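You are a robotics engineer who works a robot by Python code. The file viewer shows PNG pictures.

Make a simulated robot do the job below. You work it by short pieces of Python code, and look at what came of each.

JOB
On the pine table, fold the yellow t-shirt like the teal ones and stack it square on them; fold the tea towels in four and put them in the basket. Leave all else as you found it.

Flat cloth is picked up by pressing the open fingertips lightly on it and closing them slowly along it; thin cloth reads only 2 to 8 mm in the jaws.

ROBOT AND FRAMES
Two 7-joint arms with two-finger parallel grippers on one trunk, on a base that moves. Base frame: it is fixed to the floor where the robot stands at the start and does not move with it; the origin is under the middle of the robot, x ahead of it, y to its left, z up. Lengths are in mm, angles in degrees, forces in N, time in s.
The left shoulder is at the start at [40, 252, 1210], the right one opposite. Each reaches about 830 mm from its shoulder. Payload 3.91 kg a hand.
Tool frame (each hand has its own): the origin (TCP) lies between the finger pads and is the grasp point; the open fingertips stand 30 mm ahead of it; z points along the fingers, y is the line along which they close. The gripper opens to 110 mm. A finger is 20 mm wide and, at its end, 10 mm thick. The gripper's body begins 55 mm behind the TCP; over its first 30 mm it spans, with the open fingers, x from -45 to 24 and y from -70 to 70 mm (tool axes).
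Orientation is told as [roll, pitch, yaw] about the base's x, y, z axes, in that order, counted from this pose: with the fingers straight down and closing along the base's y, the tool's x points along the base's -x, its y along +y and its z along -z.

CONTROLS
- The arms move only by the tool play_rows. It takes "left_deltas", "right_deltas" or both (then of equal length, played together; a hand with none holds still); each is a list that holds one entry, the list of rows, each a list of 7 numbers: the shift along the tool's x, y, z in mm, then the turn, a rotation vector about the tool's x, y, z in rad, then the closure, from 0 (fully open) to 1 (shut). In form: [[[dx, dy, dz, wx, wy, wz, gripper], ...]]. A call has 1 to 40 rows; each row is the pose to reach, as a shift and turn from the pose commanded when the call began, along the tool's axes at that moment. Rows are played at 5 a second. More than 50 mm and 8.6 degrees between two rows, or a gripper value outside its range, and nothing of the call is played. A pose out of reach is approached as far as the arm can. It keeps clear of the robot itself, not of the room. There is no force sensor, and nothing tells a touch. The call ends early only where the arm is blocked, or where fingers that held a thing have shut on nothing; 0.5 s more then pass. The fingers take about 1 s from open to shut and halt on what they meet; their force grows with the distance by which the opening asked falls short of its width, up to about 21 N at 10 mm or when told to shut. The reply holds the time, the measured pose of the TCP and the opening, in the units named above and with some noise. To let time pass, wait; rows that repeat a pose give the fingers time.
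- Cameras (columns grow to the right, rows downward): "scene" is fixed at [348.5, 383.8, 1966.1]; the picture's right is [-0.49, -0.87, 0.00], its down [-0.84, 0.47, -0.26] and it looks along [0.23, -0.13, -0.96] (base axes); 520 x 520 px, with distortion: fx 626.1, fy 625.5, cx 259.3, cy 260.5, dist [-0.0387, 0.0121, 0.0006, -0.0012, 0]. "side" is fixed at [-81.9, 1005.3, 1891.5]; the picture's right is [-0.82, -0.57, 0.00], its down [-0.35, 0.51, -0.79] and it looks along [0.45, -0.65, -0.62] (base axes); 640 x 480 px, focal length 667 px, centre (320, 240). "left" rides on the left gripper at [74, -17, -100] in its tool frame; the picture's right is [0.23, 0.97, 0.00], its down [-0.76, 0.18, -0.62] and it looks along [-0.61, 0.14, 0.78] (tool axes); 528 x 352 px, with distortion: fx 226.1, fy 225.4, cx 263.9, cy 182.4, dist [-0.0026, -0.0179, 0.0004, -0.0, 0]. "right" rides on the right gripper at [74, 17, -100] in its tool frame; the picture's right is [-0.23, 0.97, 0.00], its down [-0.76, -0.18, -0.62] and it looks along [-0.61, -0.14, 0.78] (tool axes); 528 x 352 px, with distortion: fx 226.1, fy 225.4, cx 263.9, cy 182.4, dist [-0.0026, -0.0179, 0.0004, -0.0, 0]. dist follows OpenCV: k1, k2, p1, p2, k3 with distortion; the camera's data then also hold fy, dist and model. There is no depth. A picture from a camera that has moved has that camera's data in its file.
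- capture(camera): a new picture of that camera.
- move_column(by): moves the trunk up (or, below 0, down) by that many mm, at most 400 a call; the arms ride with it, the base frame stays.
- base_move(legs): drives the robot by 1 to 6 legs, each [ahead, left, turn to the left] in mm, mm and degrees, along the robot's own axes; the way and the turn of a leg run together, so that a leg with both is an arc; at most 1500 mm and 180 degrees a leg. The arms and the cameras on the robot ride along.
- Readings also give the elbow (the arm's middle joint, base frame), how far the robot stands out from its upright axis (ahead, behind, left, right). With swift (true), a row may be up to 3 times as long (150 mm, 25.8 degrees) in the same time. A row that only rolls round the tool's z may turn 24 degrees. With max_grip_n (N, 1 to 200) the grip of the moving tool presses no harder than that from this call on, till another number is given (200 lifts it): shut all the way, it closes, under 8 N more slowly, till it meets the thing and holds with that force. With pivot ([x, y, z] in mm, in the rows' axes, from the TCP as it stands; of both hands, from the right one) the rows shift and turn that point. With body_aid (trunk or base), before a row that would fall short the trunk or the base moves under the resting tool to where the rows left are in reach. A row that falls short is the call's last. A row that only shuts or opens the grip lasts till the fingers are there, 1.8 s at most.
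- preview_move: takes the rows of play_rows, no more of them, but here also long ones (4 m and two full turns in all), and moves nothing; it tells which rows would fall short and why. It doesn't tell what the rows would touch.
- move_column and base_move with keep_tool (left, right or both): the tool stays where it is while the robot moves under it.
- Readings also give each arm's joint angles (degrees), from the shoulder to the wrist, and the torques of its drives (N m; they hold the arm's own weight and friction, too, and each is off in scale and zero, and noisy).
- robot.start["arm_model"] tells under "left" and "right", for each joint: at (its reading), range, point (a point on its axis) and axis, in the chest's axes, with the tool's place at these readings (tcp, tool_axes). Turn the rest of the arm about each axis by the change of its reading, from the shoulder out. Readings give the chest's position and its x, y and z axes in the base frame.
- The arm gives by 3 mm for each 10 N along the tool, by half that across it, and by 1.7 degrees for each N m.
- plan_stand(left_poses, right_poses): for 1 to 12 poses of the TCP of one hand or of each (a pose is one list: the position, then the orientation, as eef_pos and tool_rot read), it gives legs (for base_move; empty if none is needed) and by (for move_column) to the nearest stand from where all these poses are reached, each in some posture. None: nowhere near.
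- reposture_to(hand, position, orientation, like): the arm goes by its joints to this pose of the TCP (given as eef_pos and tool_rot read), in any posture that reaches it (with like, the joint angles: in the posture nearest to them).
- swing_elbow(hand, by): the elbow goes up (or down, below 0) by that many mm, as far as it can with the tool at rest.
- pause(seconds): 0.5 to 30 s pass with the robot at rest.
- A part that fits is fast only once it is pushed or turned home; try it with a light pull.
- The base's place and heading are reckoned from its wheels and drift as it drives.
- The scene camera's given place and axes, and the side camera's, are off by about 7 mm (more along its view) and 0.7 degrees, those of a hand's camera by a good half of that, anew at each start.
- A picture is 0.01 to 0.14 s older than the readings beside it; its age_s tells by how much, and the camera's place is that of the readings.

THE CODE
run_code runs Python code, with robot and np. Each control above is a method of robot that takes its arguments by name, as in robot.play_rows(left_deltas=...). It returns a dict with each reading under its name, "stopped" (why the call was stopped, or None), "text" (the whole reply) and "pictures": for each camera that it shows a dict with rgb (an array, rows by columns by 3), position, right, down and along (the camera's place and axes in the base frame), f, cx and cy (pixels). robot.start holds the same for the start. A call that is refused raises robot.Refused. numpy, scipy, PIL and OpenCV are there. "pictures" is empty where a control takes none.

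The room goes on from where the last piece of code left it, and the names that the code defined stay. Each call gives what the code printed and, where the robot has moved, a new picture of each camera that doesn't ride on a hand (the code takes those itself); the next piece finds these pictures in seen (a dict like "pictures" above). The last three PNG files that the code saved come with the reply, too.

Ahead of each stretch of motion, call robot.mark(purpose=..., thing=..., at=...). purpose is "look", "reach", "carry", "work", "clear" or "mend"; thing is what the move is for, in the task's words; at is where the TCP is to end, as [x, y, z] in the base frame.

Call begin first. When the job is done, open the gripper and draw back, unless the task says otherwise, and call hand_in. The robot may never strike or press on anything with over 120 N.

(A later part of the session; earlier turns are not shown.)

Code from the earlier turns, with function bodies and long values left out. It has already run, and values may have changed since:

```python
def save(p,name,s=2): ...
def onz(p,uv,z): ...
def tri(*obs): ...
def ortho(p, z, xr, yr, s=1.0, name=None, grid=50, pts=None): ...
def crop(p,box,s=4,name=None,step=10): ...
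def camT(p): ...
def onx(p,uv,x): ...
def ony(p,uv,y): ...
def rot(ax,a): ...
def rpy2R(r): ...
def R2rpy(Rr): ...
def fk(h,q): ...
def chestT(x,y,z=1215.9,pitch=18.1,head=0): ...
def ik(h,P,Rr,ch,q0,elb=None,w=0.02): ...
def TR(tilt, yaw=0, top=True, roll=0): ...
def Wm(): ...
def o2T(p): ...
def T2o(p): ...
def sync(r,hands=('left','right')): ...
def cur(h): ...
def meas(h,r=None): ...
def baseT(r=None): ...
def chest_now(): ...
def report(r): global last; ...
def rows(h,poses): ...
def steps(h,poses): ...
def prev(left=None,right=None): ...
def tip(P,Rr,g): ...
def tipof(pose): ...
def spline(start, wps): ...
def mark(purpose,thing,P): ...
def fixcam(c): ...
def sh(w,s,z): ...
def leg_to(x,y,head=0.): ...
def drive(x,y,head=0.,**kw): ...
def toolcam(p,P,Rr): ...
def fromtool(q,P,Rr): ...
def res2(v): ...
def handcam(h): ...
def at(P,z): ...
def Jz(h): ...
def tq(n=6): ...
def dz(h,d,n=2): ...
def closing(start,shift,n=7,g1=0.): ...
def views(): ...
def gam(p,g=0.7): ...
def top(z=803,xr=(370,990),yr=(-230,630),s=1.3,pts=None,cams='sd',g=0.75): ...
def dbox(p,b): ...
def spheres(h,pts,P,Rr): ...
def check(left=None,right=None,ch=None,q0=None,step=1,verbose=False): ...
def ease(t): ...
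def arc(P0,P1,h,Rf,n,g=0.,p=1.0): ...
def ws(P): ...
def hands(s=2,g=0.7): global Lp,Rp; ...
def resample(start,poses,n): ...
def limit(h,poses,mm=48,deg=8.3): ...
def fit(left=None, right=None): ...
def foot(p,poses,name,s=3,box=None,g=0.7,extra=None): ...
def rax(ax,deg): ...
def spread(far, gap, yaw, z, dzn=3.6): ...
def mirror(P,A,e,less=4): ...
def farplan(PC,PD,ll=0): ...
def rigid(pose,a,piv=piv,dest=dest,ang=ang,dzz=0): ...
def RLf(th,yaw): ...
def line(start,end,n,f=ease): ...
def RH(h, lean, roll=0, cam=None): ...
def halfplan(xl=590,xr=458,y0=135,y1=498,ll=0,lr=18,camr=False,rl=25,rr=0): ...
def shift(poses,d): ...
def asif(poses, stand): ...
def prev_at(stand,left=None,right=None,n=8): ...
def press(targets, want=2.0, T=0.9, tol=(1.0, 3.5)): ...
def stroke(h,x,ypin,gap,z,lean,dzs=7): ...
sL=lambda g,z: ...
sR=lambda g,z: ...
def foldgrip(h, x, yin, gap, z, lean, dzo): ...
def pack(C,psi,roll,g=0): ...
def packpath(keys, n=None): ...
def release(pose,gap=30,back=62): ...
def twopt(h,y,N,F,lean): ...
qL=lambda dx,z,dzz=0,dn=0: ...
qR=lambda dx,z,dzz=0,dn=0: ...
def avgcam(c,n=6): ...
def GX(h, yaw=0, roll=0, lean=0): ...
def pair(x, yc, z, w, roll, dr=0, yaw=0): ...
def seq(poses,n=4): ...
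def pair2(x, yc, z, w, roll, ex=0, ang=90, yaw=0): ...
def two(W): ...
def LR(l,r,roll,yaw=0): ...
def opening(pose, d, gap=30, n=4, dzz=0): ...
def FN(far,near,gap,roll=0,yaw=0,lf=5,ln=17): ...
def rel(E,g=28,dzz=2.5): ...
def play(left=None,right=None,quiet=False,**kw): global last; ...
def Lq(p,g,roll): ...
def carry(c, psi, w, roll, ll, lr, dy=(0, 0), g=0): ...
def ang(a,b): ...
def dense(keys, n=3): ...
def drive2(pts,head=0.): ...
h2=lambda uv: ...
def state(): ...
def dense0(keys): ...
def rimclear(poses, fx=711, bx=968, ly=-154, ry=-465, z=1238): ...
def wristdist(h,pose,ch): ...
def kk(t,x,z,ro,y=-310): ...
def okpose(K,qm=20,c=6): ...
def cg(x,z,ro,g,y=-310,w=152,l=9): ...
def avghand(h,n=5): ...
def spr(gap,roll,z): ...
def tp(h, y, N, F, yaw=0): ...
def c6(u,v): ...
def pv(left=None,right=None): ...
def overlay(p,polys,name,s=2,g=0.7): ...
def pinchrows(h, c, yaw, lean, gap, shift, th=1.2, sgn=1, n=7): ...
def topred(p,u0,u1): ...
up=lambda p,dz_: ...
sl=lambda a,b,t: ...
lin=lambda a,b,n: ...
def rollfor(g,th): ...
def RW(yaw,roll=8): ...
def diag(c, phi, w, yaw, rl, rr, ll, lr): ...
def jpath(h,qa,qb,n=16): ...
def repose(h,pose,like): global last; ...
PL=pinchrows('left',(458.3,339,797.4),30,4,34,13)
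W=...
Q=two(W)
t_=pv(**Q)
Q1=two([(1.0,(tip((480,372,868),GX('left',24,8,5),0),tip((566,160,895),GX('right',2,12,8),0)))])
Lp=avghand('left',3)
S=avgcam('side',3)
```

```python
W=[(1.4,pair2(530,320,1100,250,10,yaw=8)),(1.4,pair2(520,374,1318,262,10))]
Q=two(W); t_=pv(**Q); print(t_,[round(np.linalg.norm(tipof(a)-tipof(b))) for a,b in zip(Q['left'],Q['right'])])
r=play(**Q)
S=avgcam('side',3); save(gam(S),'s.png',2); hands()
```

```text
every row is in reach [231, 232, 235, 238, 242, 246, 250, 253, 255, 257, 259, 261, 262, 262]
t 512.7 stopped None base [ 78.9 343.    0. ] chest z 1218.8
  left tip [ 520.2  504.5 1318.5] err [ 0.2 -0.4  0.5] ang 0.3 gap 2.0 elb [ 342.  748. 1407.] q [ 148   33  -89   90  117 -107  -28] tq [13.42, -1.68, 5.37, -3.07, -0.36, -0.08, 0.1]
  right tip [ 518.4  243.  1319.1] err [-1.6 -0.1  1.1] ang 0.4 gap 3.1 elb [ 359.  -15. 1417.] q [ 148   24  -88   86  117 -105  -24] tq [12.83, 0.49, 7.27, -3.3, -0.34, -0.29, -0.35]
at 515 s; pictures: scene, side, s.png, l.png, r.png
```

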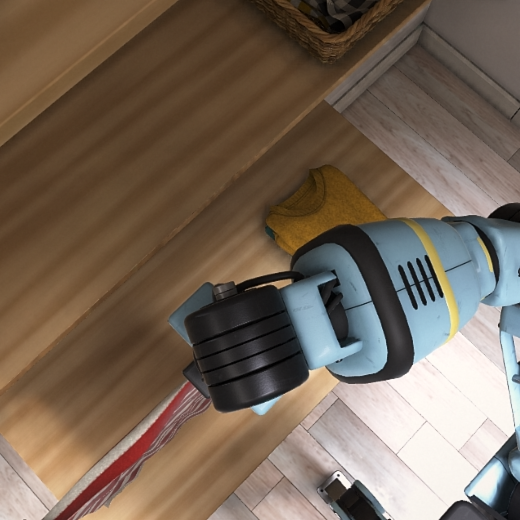

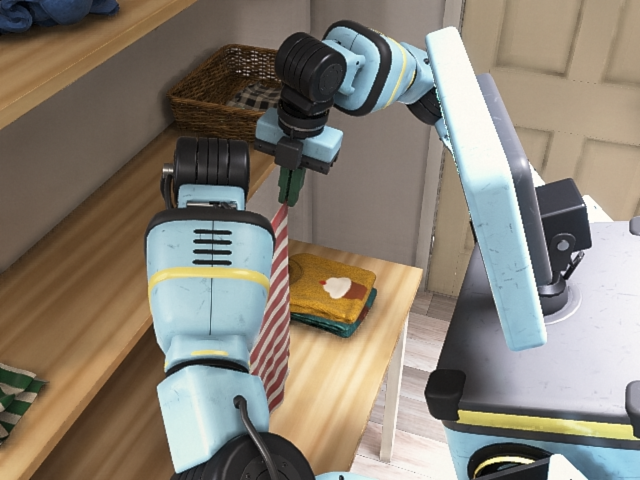

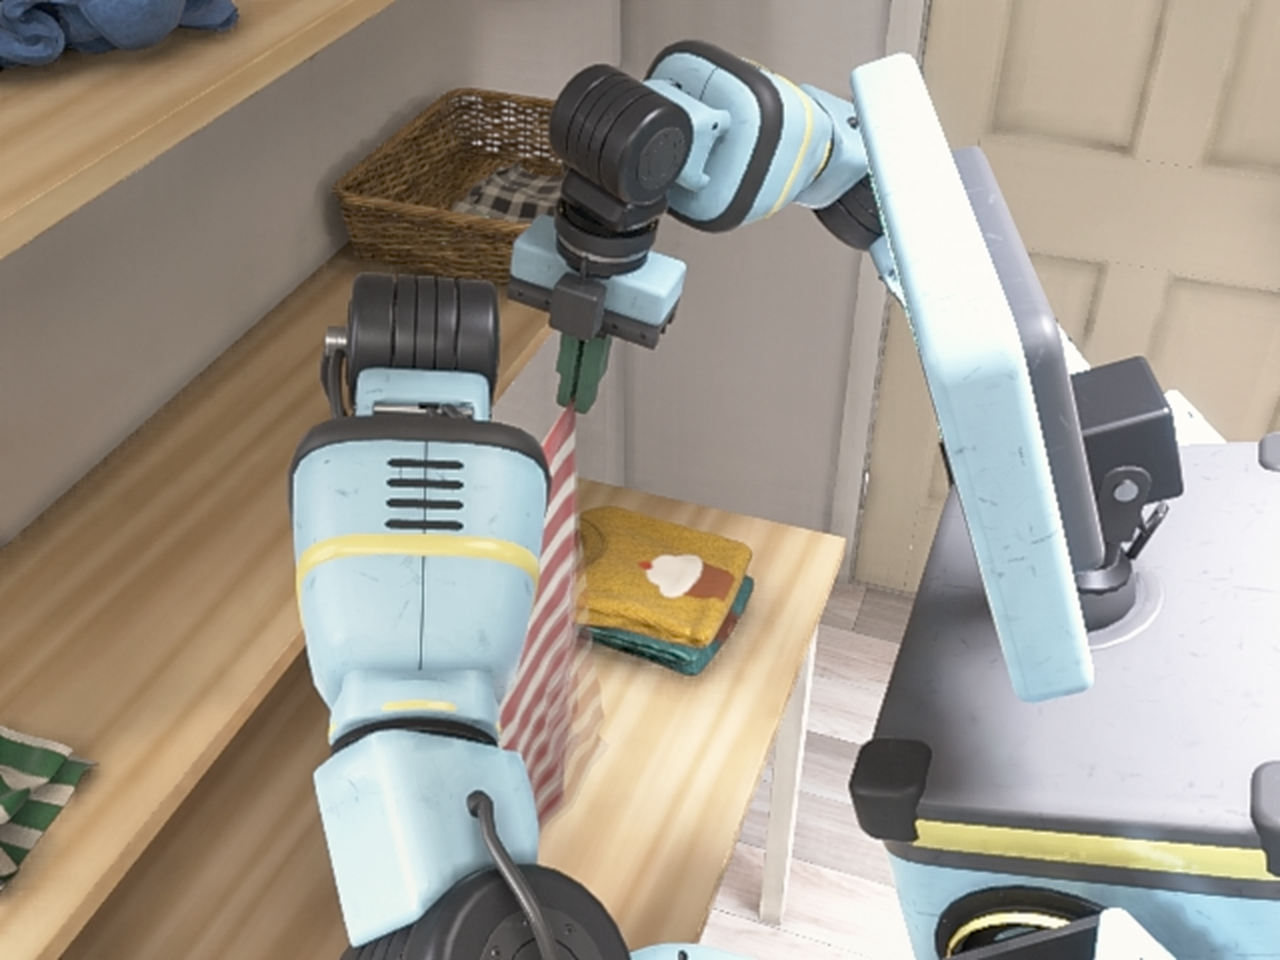

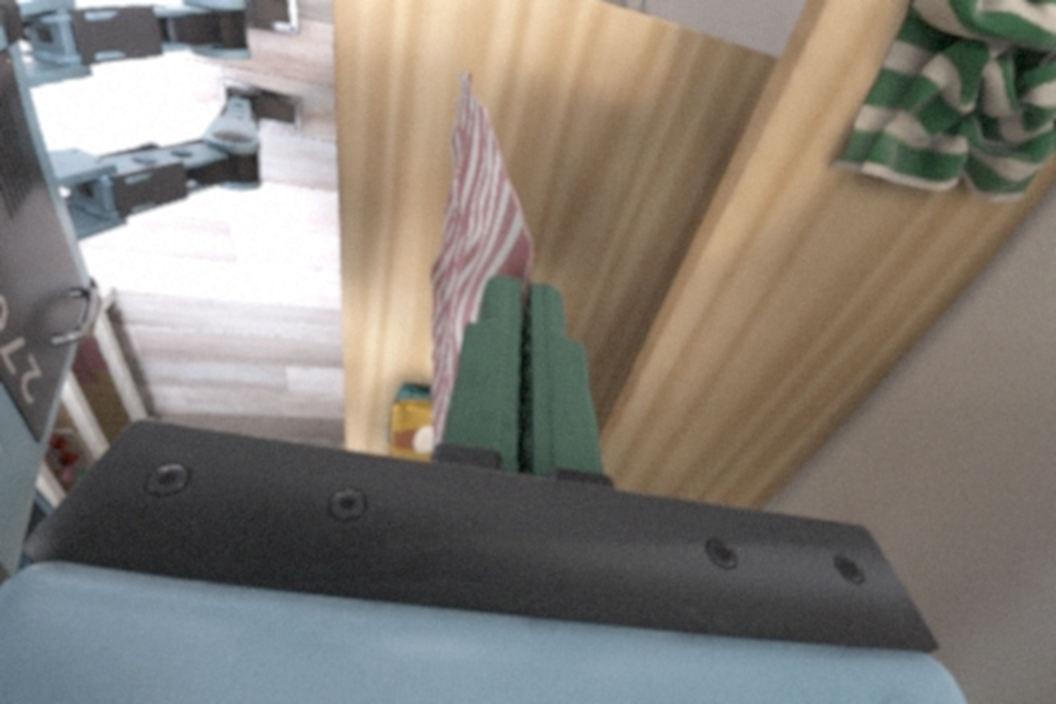

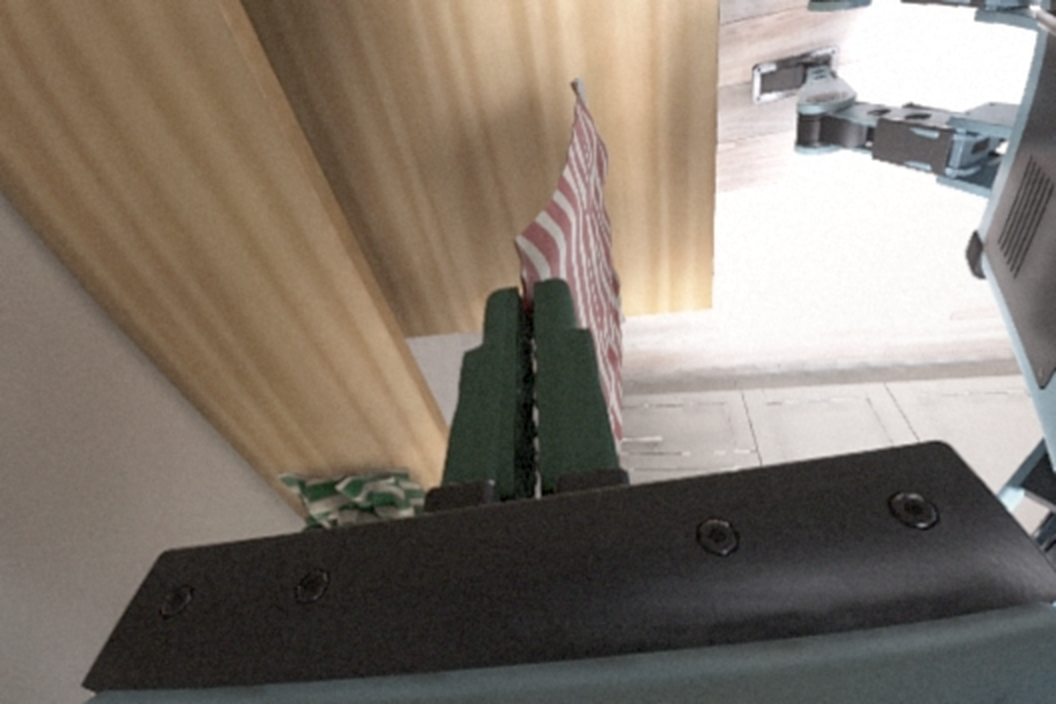

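```python
S=avgcam('side',4); Lp=avghand('left',4); Rp=avghand('right',4); C=avgcam('scene',4)
crop(gam(Lp),(200,20,290,170),6,'a.png'); crop(gam(Rp),(240,20,330,170),6,'b.png'); crop(gam(S),(240,180,330,430),4,'c.png')
```

```text
at 515 s; pictures: a.png, b.png, c.png
```

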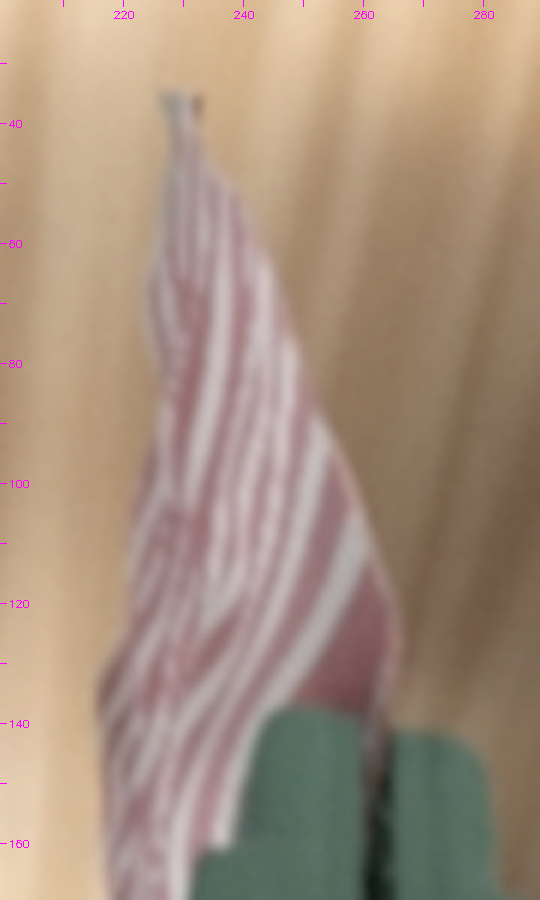

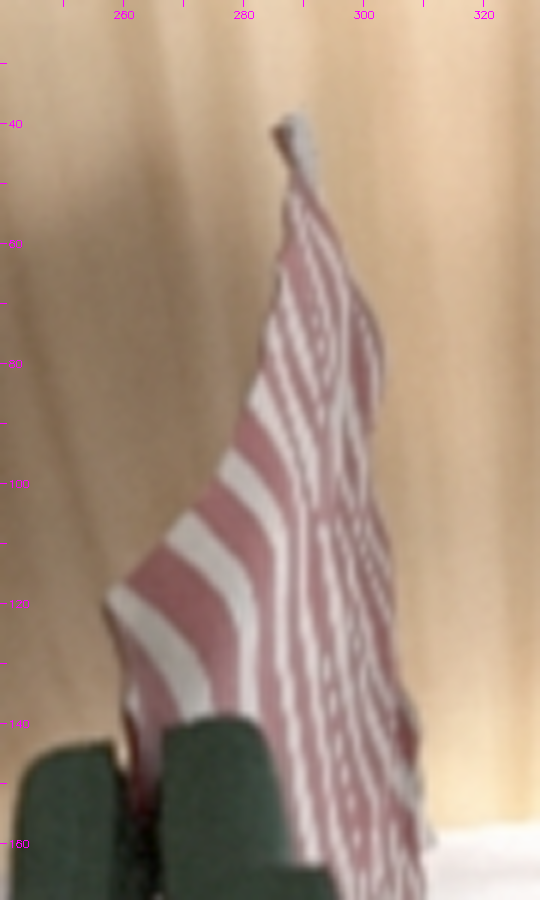

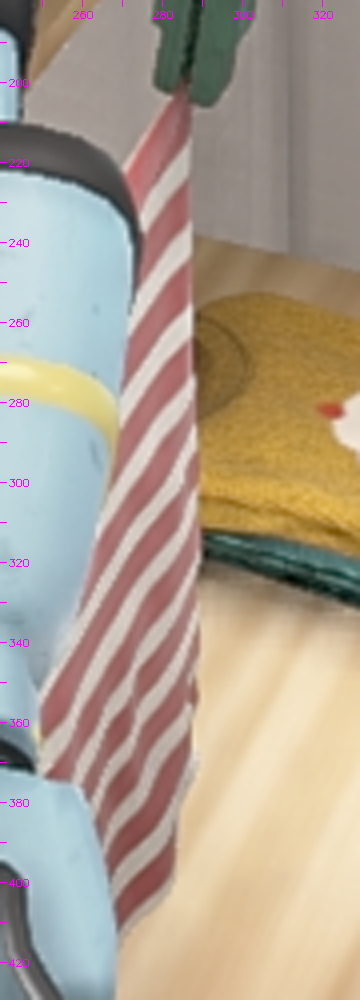

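```python
print('left bottom',tri((Lp,(230,36)),(Rp,(311,160))))
print('right bottom',tri((Rp,(288,40)),(S,(289,370))))
for z in(900,915,930): print(z,onz(Lp,(230,36),z).round(),onz(Rp,(288,40),z).round(),onz(S,(289,370),z).round(),onz(Rp,(311,160),z).round())
import re
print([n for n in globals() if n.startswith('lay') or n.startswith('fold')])
```

```text
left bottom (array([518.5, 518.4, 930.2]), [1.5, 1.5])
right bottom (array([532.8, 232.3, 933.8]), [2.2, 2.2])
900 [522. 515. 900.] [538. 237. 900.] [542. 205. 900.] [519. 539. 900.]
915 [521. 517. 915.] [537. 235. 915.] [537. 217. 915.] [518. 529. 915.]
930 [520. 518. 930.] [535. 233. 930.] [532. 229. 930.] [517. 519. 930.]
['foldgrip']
at 515 s; pictures: none, as the robot has not moved
```

```python
yc=374
W=[(1.6,pair2(404,yc,1229,266,8,2)),(0.8,pair2(440,yc,1181,266,10,2)),(2.0,pair2(622,yc,996,266,28,2))]
Q=two(W); o=check(**Q); t_=pv(**Q); print(t_,len(Q['left']))
if 'every row' in t_:
    mark('work','red tea towel: lay the lower half',Q['right'][-1][0])
    r=play(**Q)
C=avgcam('scene',4); ortho(gam(C),800,(380,700),(180,570),2.5,'c.png'); hands()
```

```text
left ikerr 0.0 {'shelf': (54, 'body', 21), 'upper': (166, 'body', 0), 'wall': (336, 'body', 21), 'table': (240, 'body', 21), 'basket': (614, 'body', 21)} qmin [ 120.   33. -109.   92.   67. -107.  -27.] qmax [149.  44. -88. 125. 124. -69.  -8.]
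right ikerr 0.0 {'shelf': (54, 'body', 21), 'upper': (166, 'body', 0), 'wall': (336, 'body', 21), 'table': (238, 'body', 21), 'basket': (243, 'fore', 21)} qmin [ 121.   24. -110.   87.   69. -105.  -23.] qmax [148.  33. -86. 120. 123. -69.  -1.]
arm-arm (152, 'wrist', 'wrist', 0)
every row is in reach 22
t 520.7 stopped None base [ 78.9 343.    0. ] chest z 1219.8
  left tip [622.2 507.3 998.4] err [0.1 0.3 0.4] ang 0.2 gap 2.0 elb [ 391.  780. 1264.] q [ 120   38 -109  111   67  -69  -11] tq [16.34, 0.36, 6.88, -1.09, -0.55, -0.32, 0.1]
  right tip [620.9 242.  996.8] err [-1.   0.9  0.8] ang 0.3 gap 3.1 elb [ 418.  -38. 1277.] q [ 121   27 -111  107   69  -68   -4] tq [16.25, 1.35, 8.83, -0.85, -0.49, -0.53, -0.32]
at 521 s; pictures: scene, side, c.png, l.png, r.png
```

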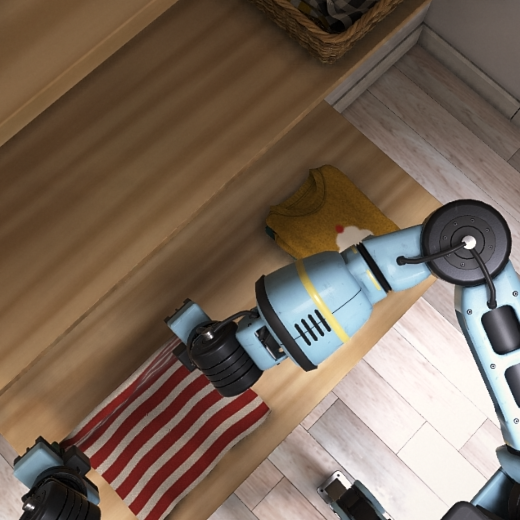

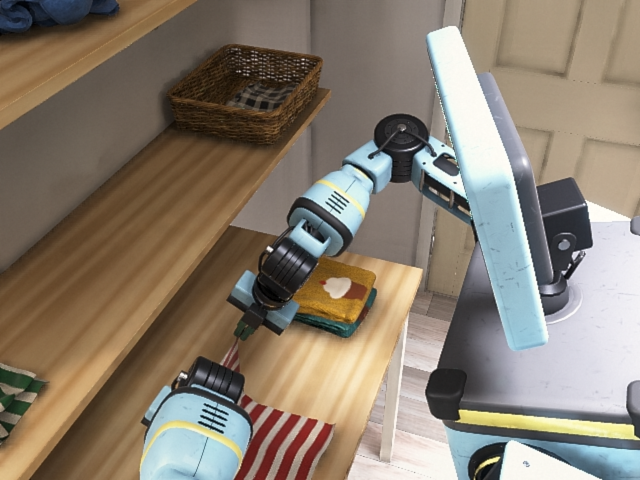

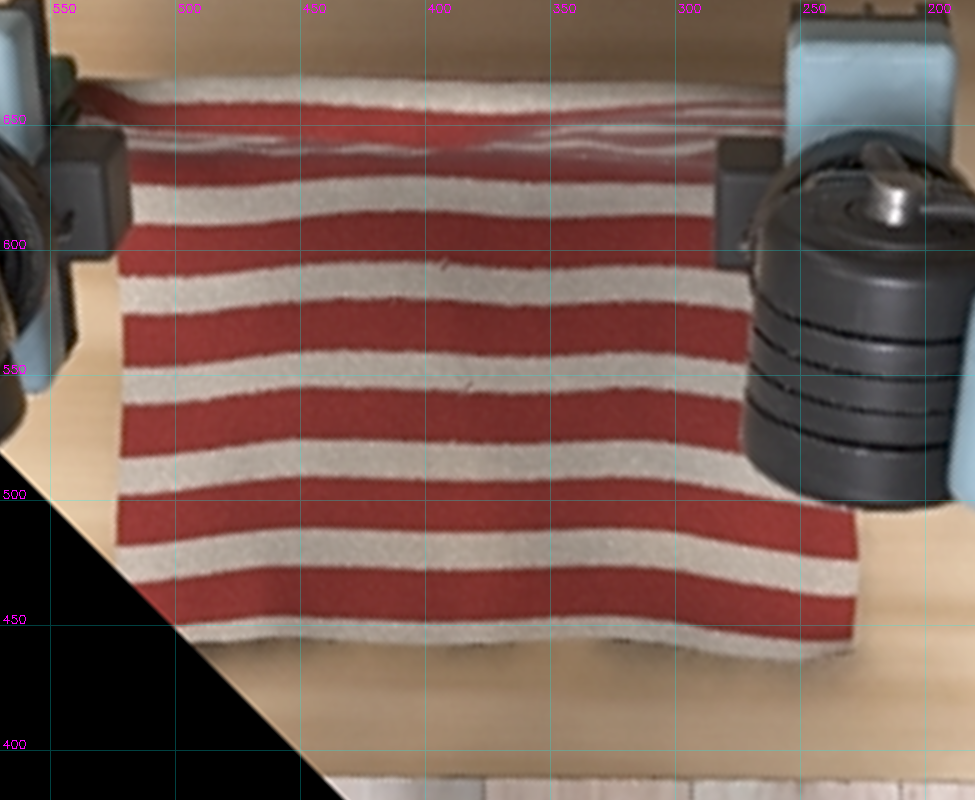

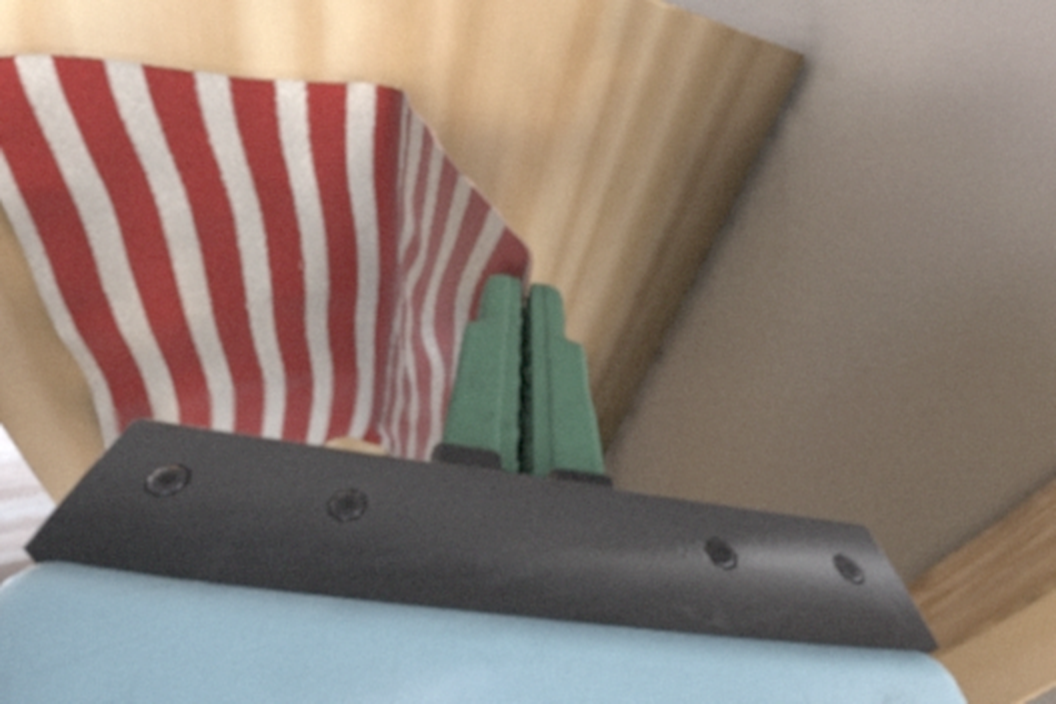

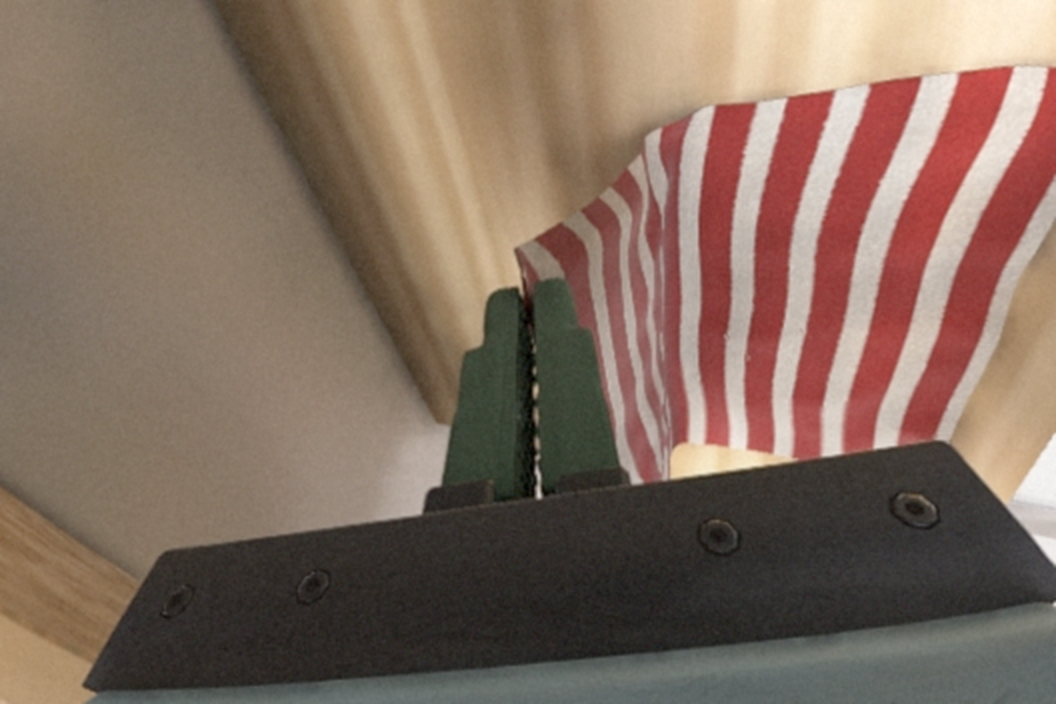

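```python
Lp=avghand('left',3);Rp=avghand('right',3)
print([onz(Lp,h2(u),801).round() for u in[(35,54),(215,72),(360,82)]],[onz(Rp,h2(u),801).round() for u in[(1030,65),(850,86),(705,106)]])
W=[(0.8,LR((585,507,965),(583,241,963),22)),(0.8,LR((521,506,905),(518,240,905),14)),(0.8,LR((481,506,853),(478,240,853),9))]
Q=two(W); t_=pv(**Q); print(t_)
if 'every row' in t_:
    mark('work','red tea towel: first fold',tip((449,240,803),GX('right',0,6),0)[0])
    r=play(**Q)
Lp=avghand('left',3);Rp=avghand('right',3)
ortho(gam(Lp),801,(410,540),(440,570),5,'a.png',grid=10); ortho(gam(Rp),801,(410,540),(180,310),5,'b.png',grid=10)
C=avgcam('scene',4); ortho(gam(C),800,(380,700),(180,570),2.5,'c.png')
```

```text
[array([469., 529., 801.]), array([542., 527., 801.]), array([613., 531., 801.])] [array([466., 226., 801.]), array([537., 230., 801.]), array([606., 232., 801.])]
every row is in reach
t 523.7 stopped None base [ 78.9 343.    0. ] chest z 1219.2
  left tip [480.9 505.9 853.5] err [-0.2 -0.1  0.5] ang 0.1 gap 2.0 elb [ 392.  784. 1194.] q [ 106   39 -116  121   65  -67   -1] tq [14.28, 1.21, 5.69, 1.49, -0.16, -0.35, 0.08]
  right tip [477.5 240.7 852.8] err [-0.6  0.7 -0.2] ang 0.2 gap 3.1 elb [ 424.  -39. 1200.] q [ 108   27 -117  117   67  -67    6] tq [14.39, 0.6, 8.04, 1.57, -0.13, -0.46, -0.29]
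at 524 s; pictures: scene, side, a.png, b.png, c.png
```

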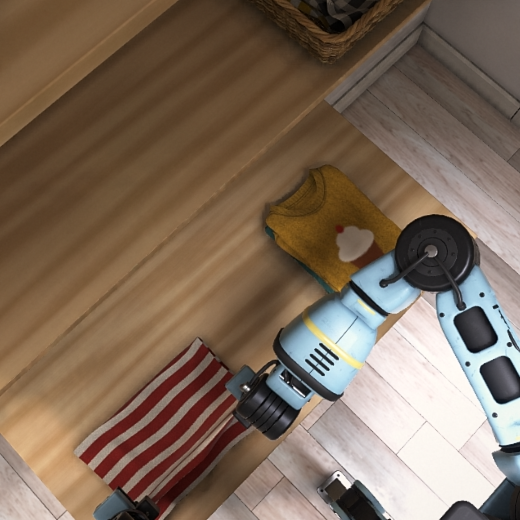

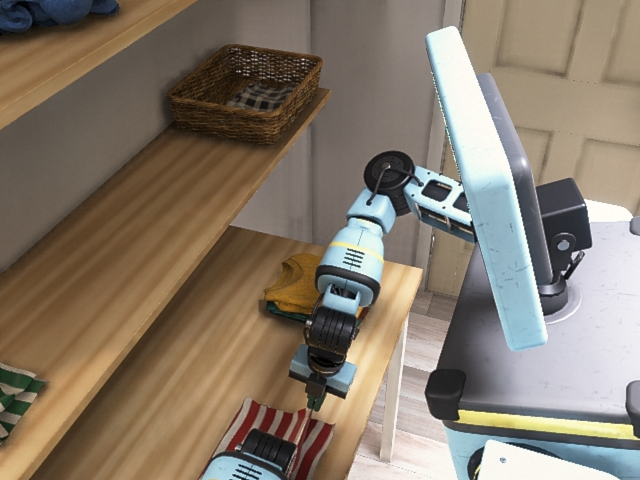

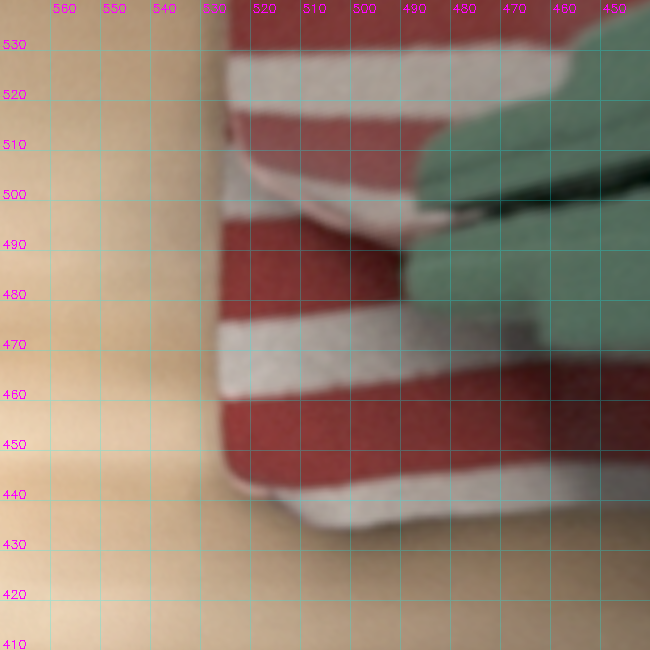

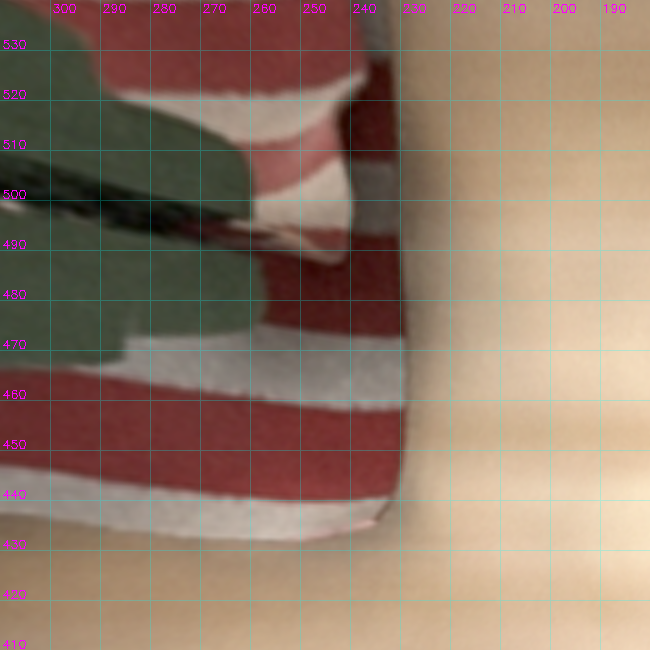

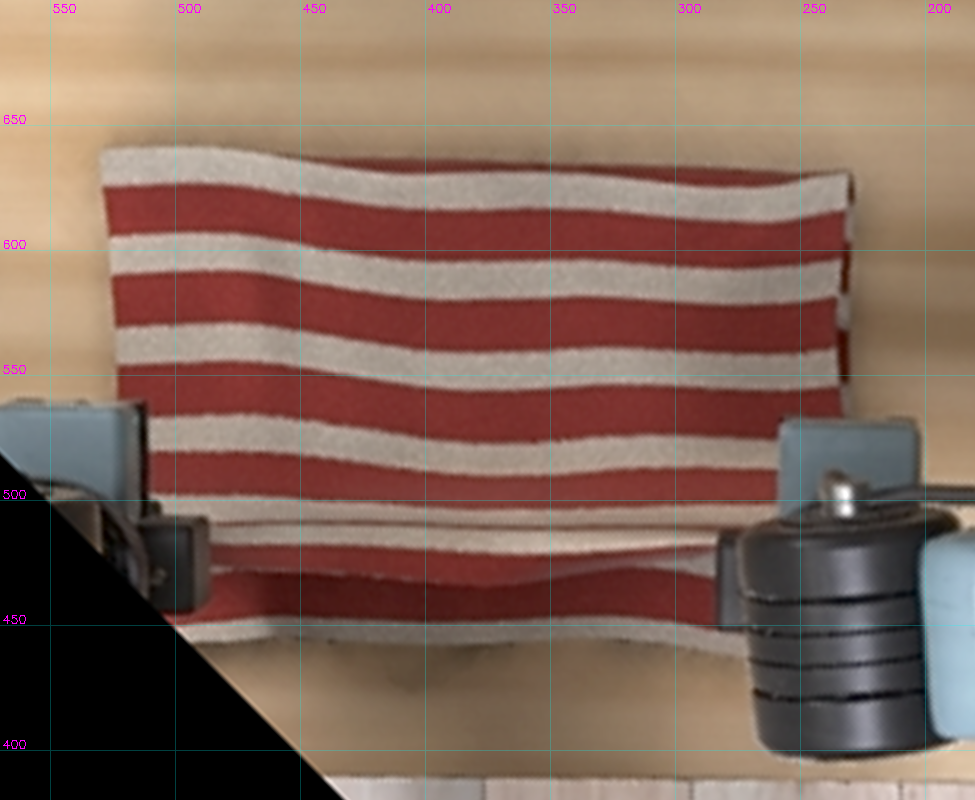

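```python
E=LR((444,505,804),(442,238,803.5),6)
W=[(0.6,LR((454,505,822),(452,238,822),7)),(0.6,E)]
Q=two(W); r=play(**Q)
Lp=avghand('left',3);Rp=avghand('right',3)
crop(gam(Lp),(170,80,370,230),5,'a.png'); crop(gam(Rp),(160,80,360,230),5,'b.png')
C=avgcam('scene',4); ortho(gam(C),800,(380,700),(180,570),2.5,'c.png')
```

```text
t 525.3 stopped None base [ 78.9 343.    0. ] chest z 1219.8
  left tip [444.4 505.1 805.4] err [0.3 0.2 1.4] ang 0.4 gap 2.0 elb [ 393.  778. 1166.] q [ 100   38 -119  121   59  -65    3] tq [12.74, 0.74, 4.21, 2.16, 0.03, -0.47, 0.13]
  right tip [442.  238.5 804.1] err [0.1 0.5 0.6] ang 0.2 gap 3.1 elb [ 423.  -33. 1169.] q [ 102   26 -120  117   63  -64   10] tq [13.47, 0.82, 7.46, 2.44, 0.12, -0.65, -0.34]
at 525 s; pictures: scene, side, a.png, b.png, c.png
```

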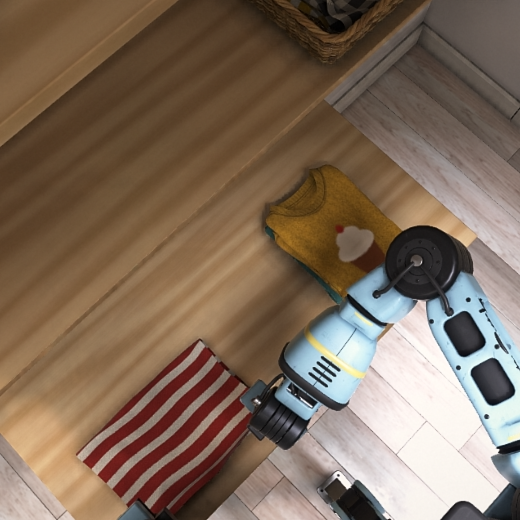

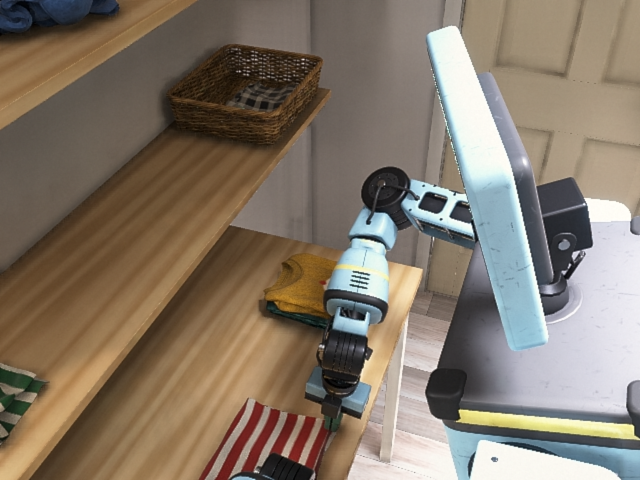

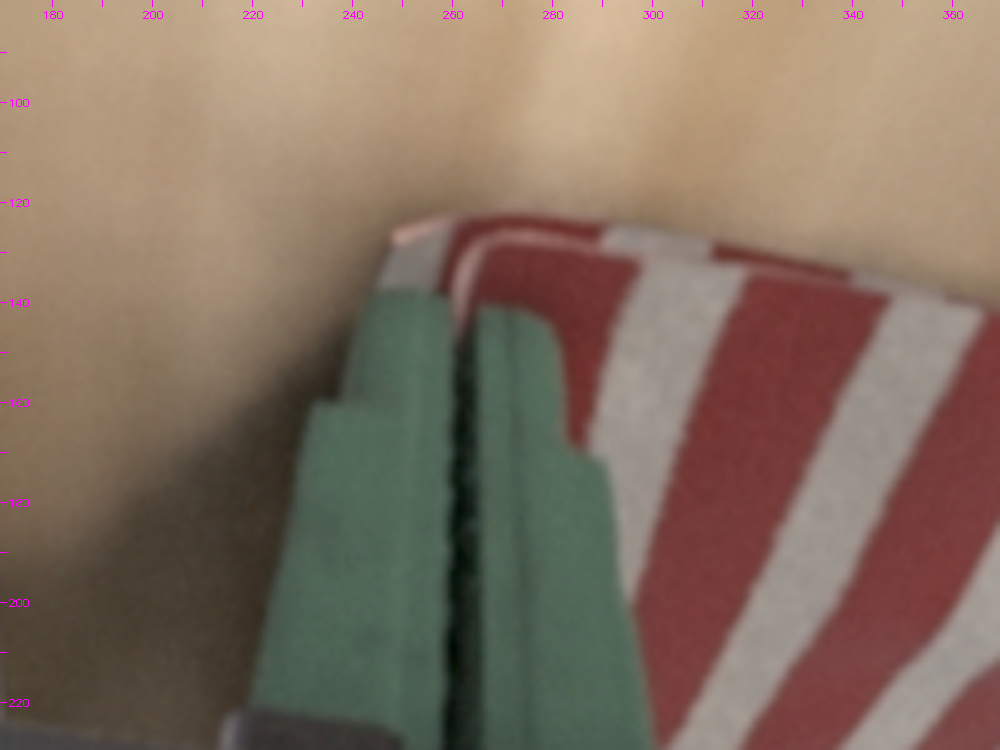

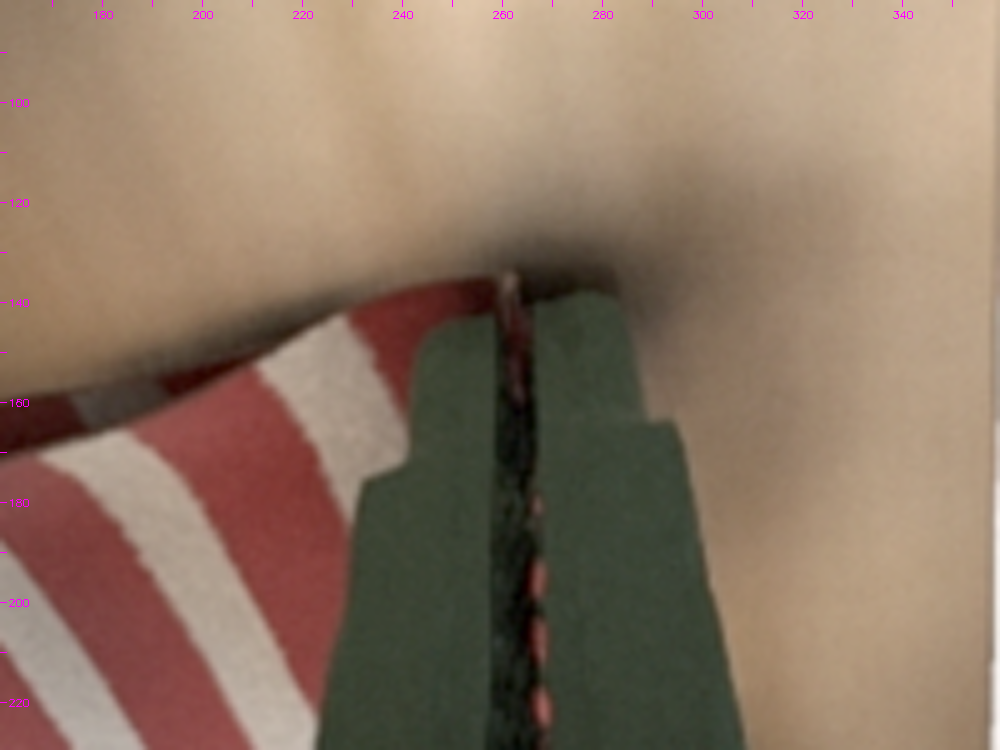

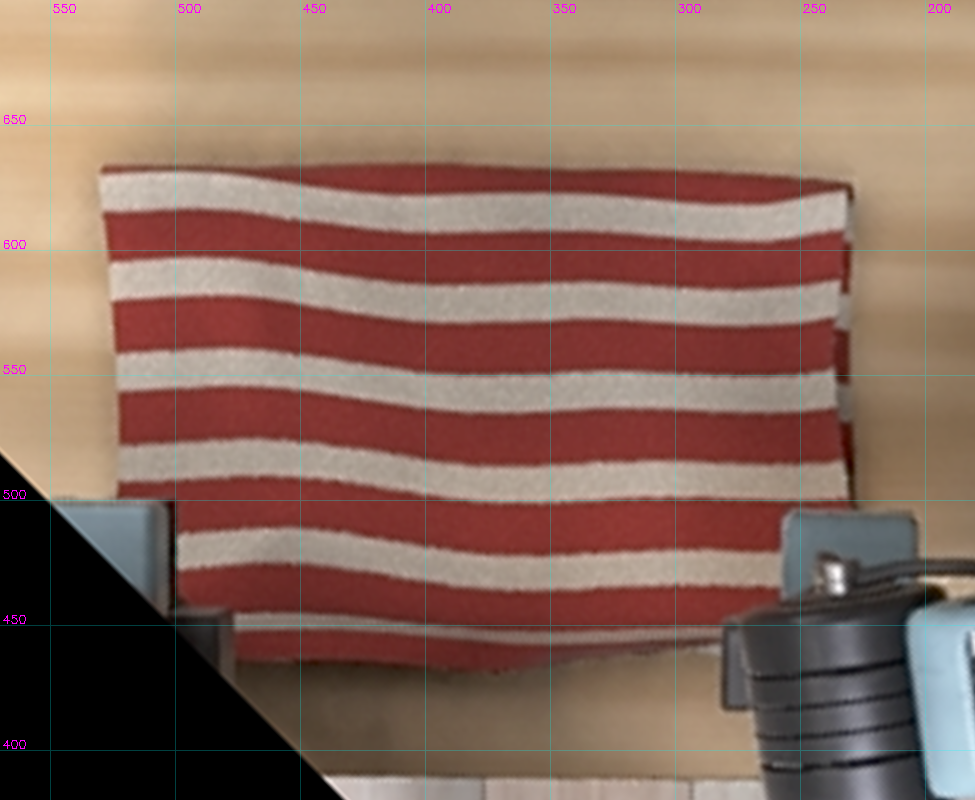

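```python
E=LR((457,505,807),(454,237,806),6)
Q=two([(0.8,E)]); r=play(**Q)
Lp=avghand('left',3);Rp=avghand('right',3)
crop(gam(Lp),(170,80,370,230),5,'a.png'); crop(gam(Rp),(160,80,360,230),5,'b.png')
C=avgcam('scene',4); ortho(gam(C),800,(380,700),(180,570),2.5,'c.png')
```

```text
t 526.4 stopped None base [ 78.8 343.    0. ] chest z 1219.7
  left tip [457.4 504.9 807.1] err [ 0.3 -0.1  0.1] ang 0.3 gap 2.0 elb [ 394.  776. 1168.] q [ 101   38 -119  119   61  -64    0] tq [14.53, 0.79, 5.26, 1.68, -0.14, -0.4, 0.1]
  right tip [453.4 238.  806.4] err [-0.5  1.   0.4] ang 0.2 gap 3.1 elb [ 423.  -34. 1172.] q [ 102   26 -120  115   64  -64    7] tq [14.44, 1.52, 7.65, 2.7, 0.08, -0.71, -0.33]
at 526 s; pictures: scene, side, a.png, b.png, c.png
```

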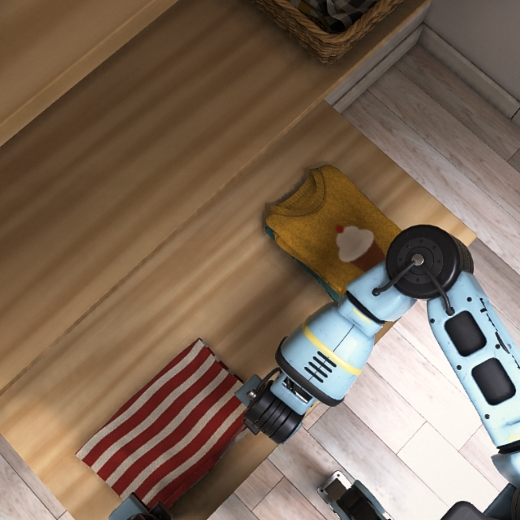

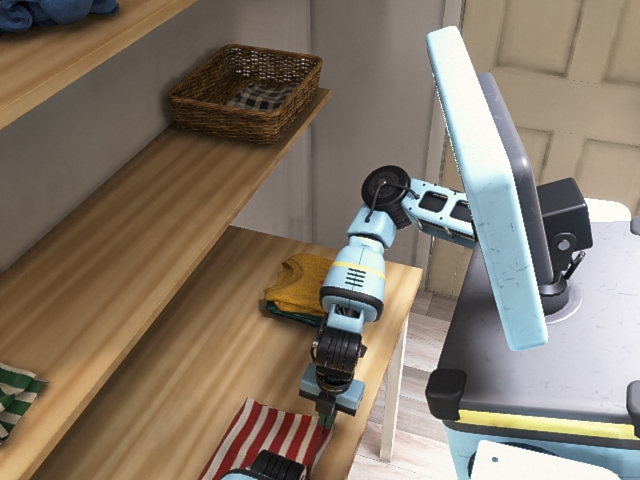

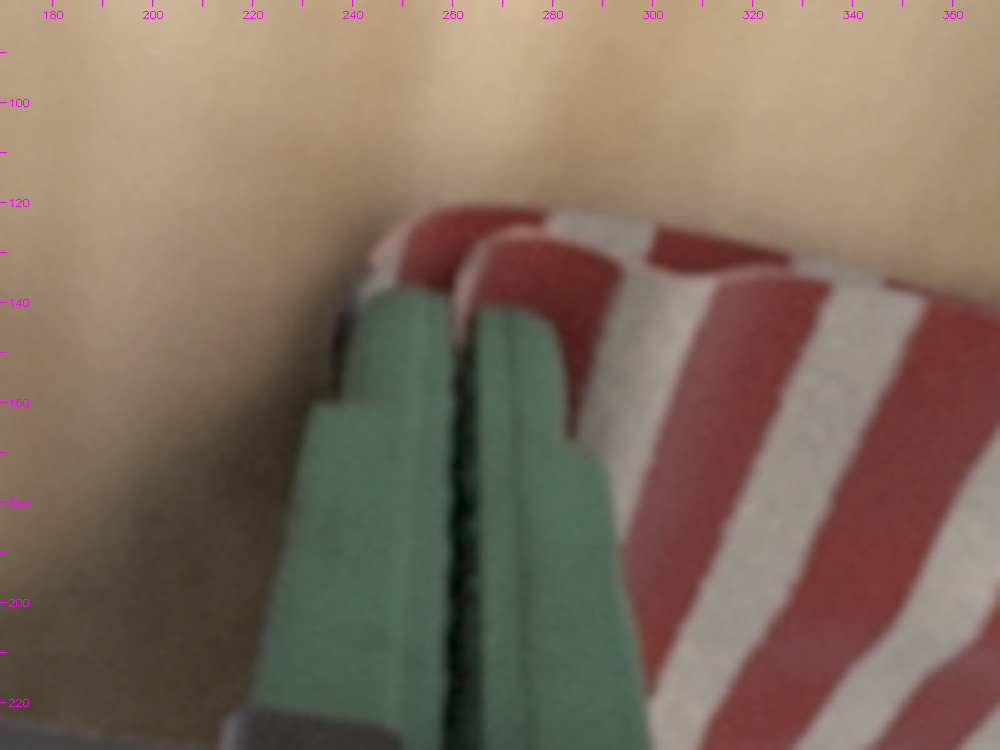

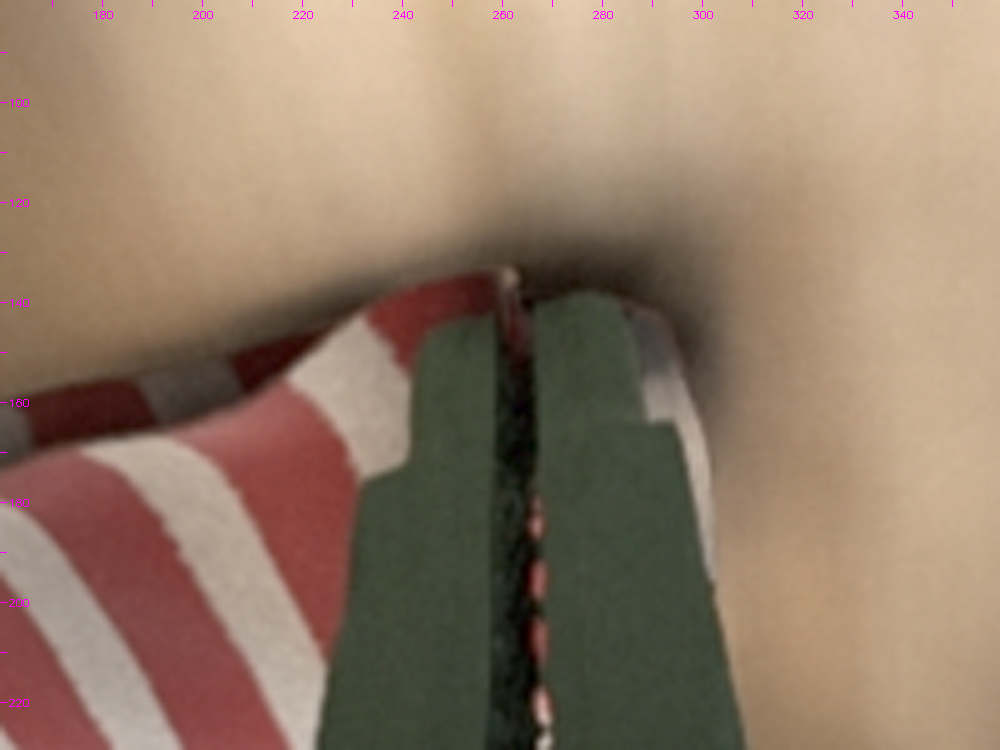

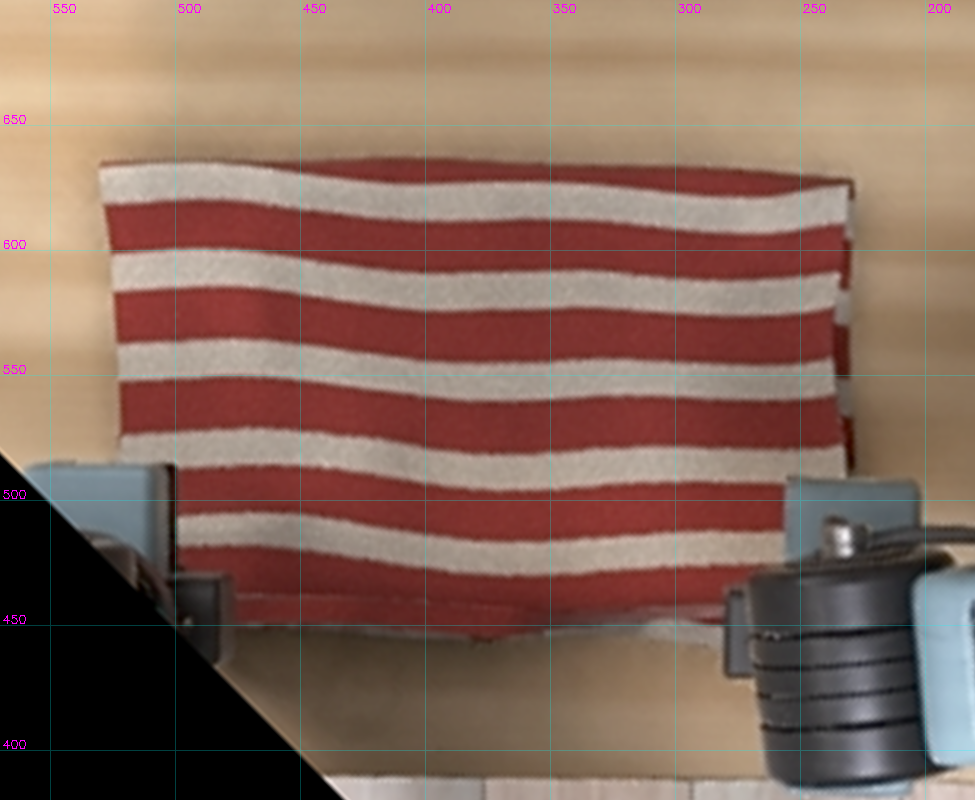

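```python
oL=opening(cur('left'),(-1,0,0),28,4); oR=opening(cur('right'),(-1,0,0),28,4)
L=oL+line(oL[-1],up(oL[-1],48),4); R_=oR+line(oR[-1],up(oR[-1],48),4)
mark('clear','red tea towel',R_[-1][0]); r=play(left=L,right=R_)
Lp=avghand('left',3);Rp=avghand('right',3)
ortho(gam(Lp),802,(410,540),(440,570),5,'a.png',grid=10); ortho(gam(Rp),802,(410,540),(180,310),5,'b.png',grid=10)
C=avgcam('scene',4); ortho(gam(C),802,(380,700),(180,570),2.5,'c.png')
```

```text
t 528.5 stopped None base [ 78.8 343.    0. ] chest z 1218.7
  left tip [443.7 505.4 855.9] err [-0.4  0.4  0.9] ang 0.3 gap 27.9 elb [ 390.  789. 1195.] q [ 107   40 -117  126   66  -68    2] tq [13.89, 0.15, 5.98, 1.83, -0.08, -0.04, 0.09]
  right tip [440.8 237.4 854.1] err [-0.1  0.4  0.1] ang 0.3 gap 28.2 elb [ 422.  -44. 1201.] q [ 108   28 -118  122   69  -68    9] tq [13.25, -0.21, 8.04, 1.96, -0.09, -0.21, -0.33]
at 528 s; pictures: scene, side, a.png, b.png, c.png
```

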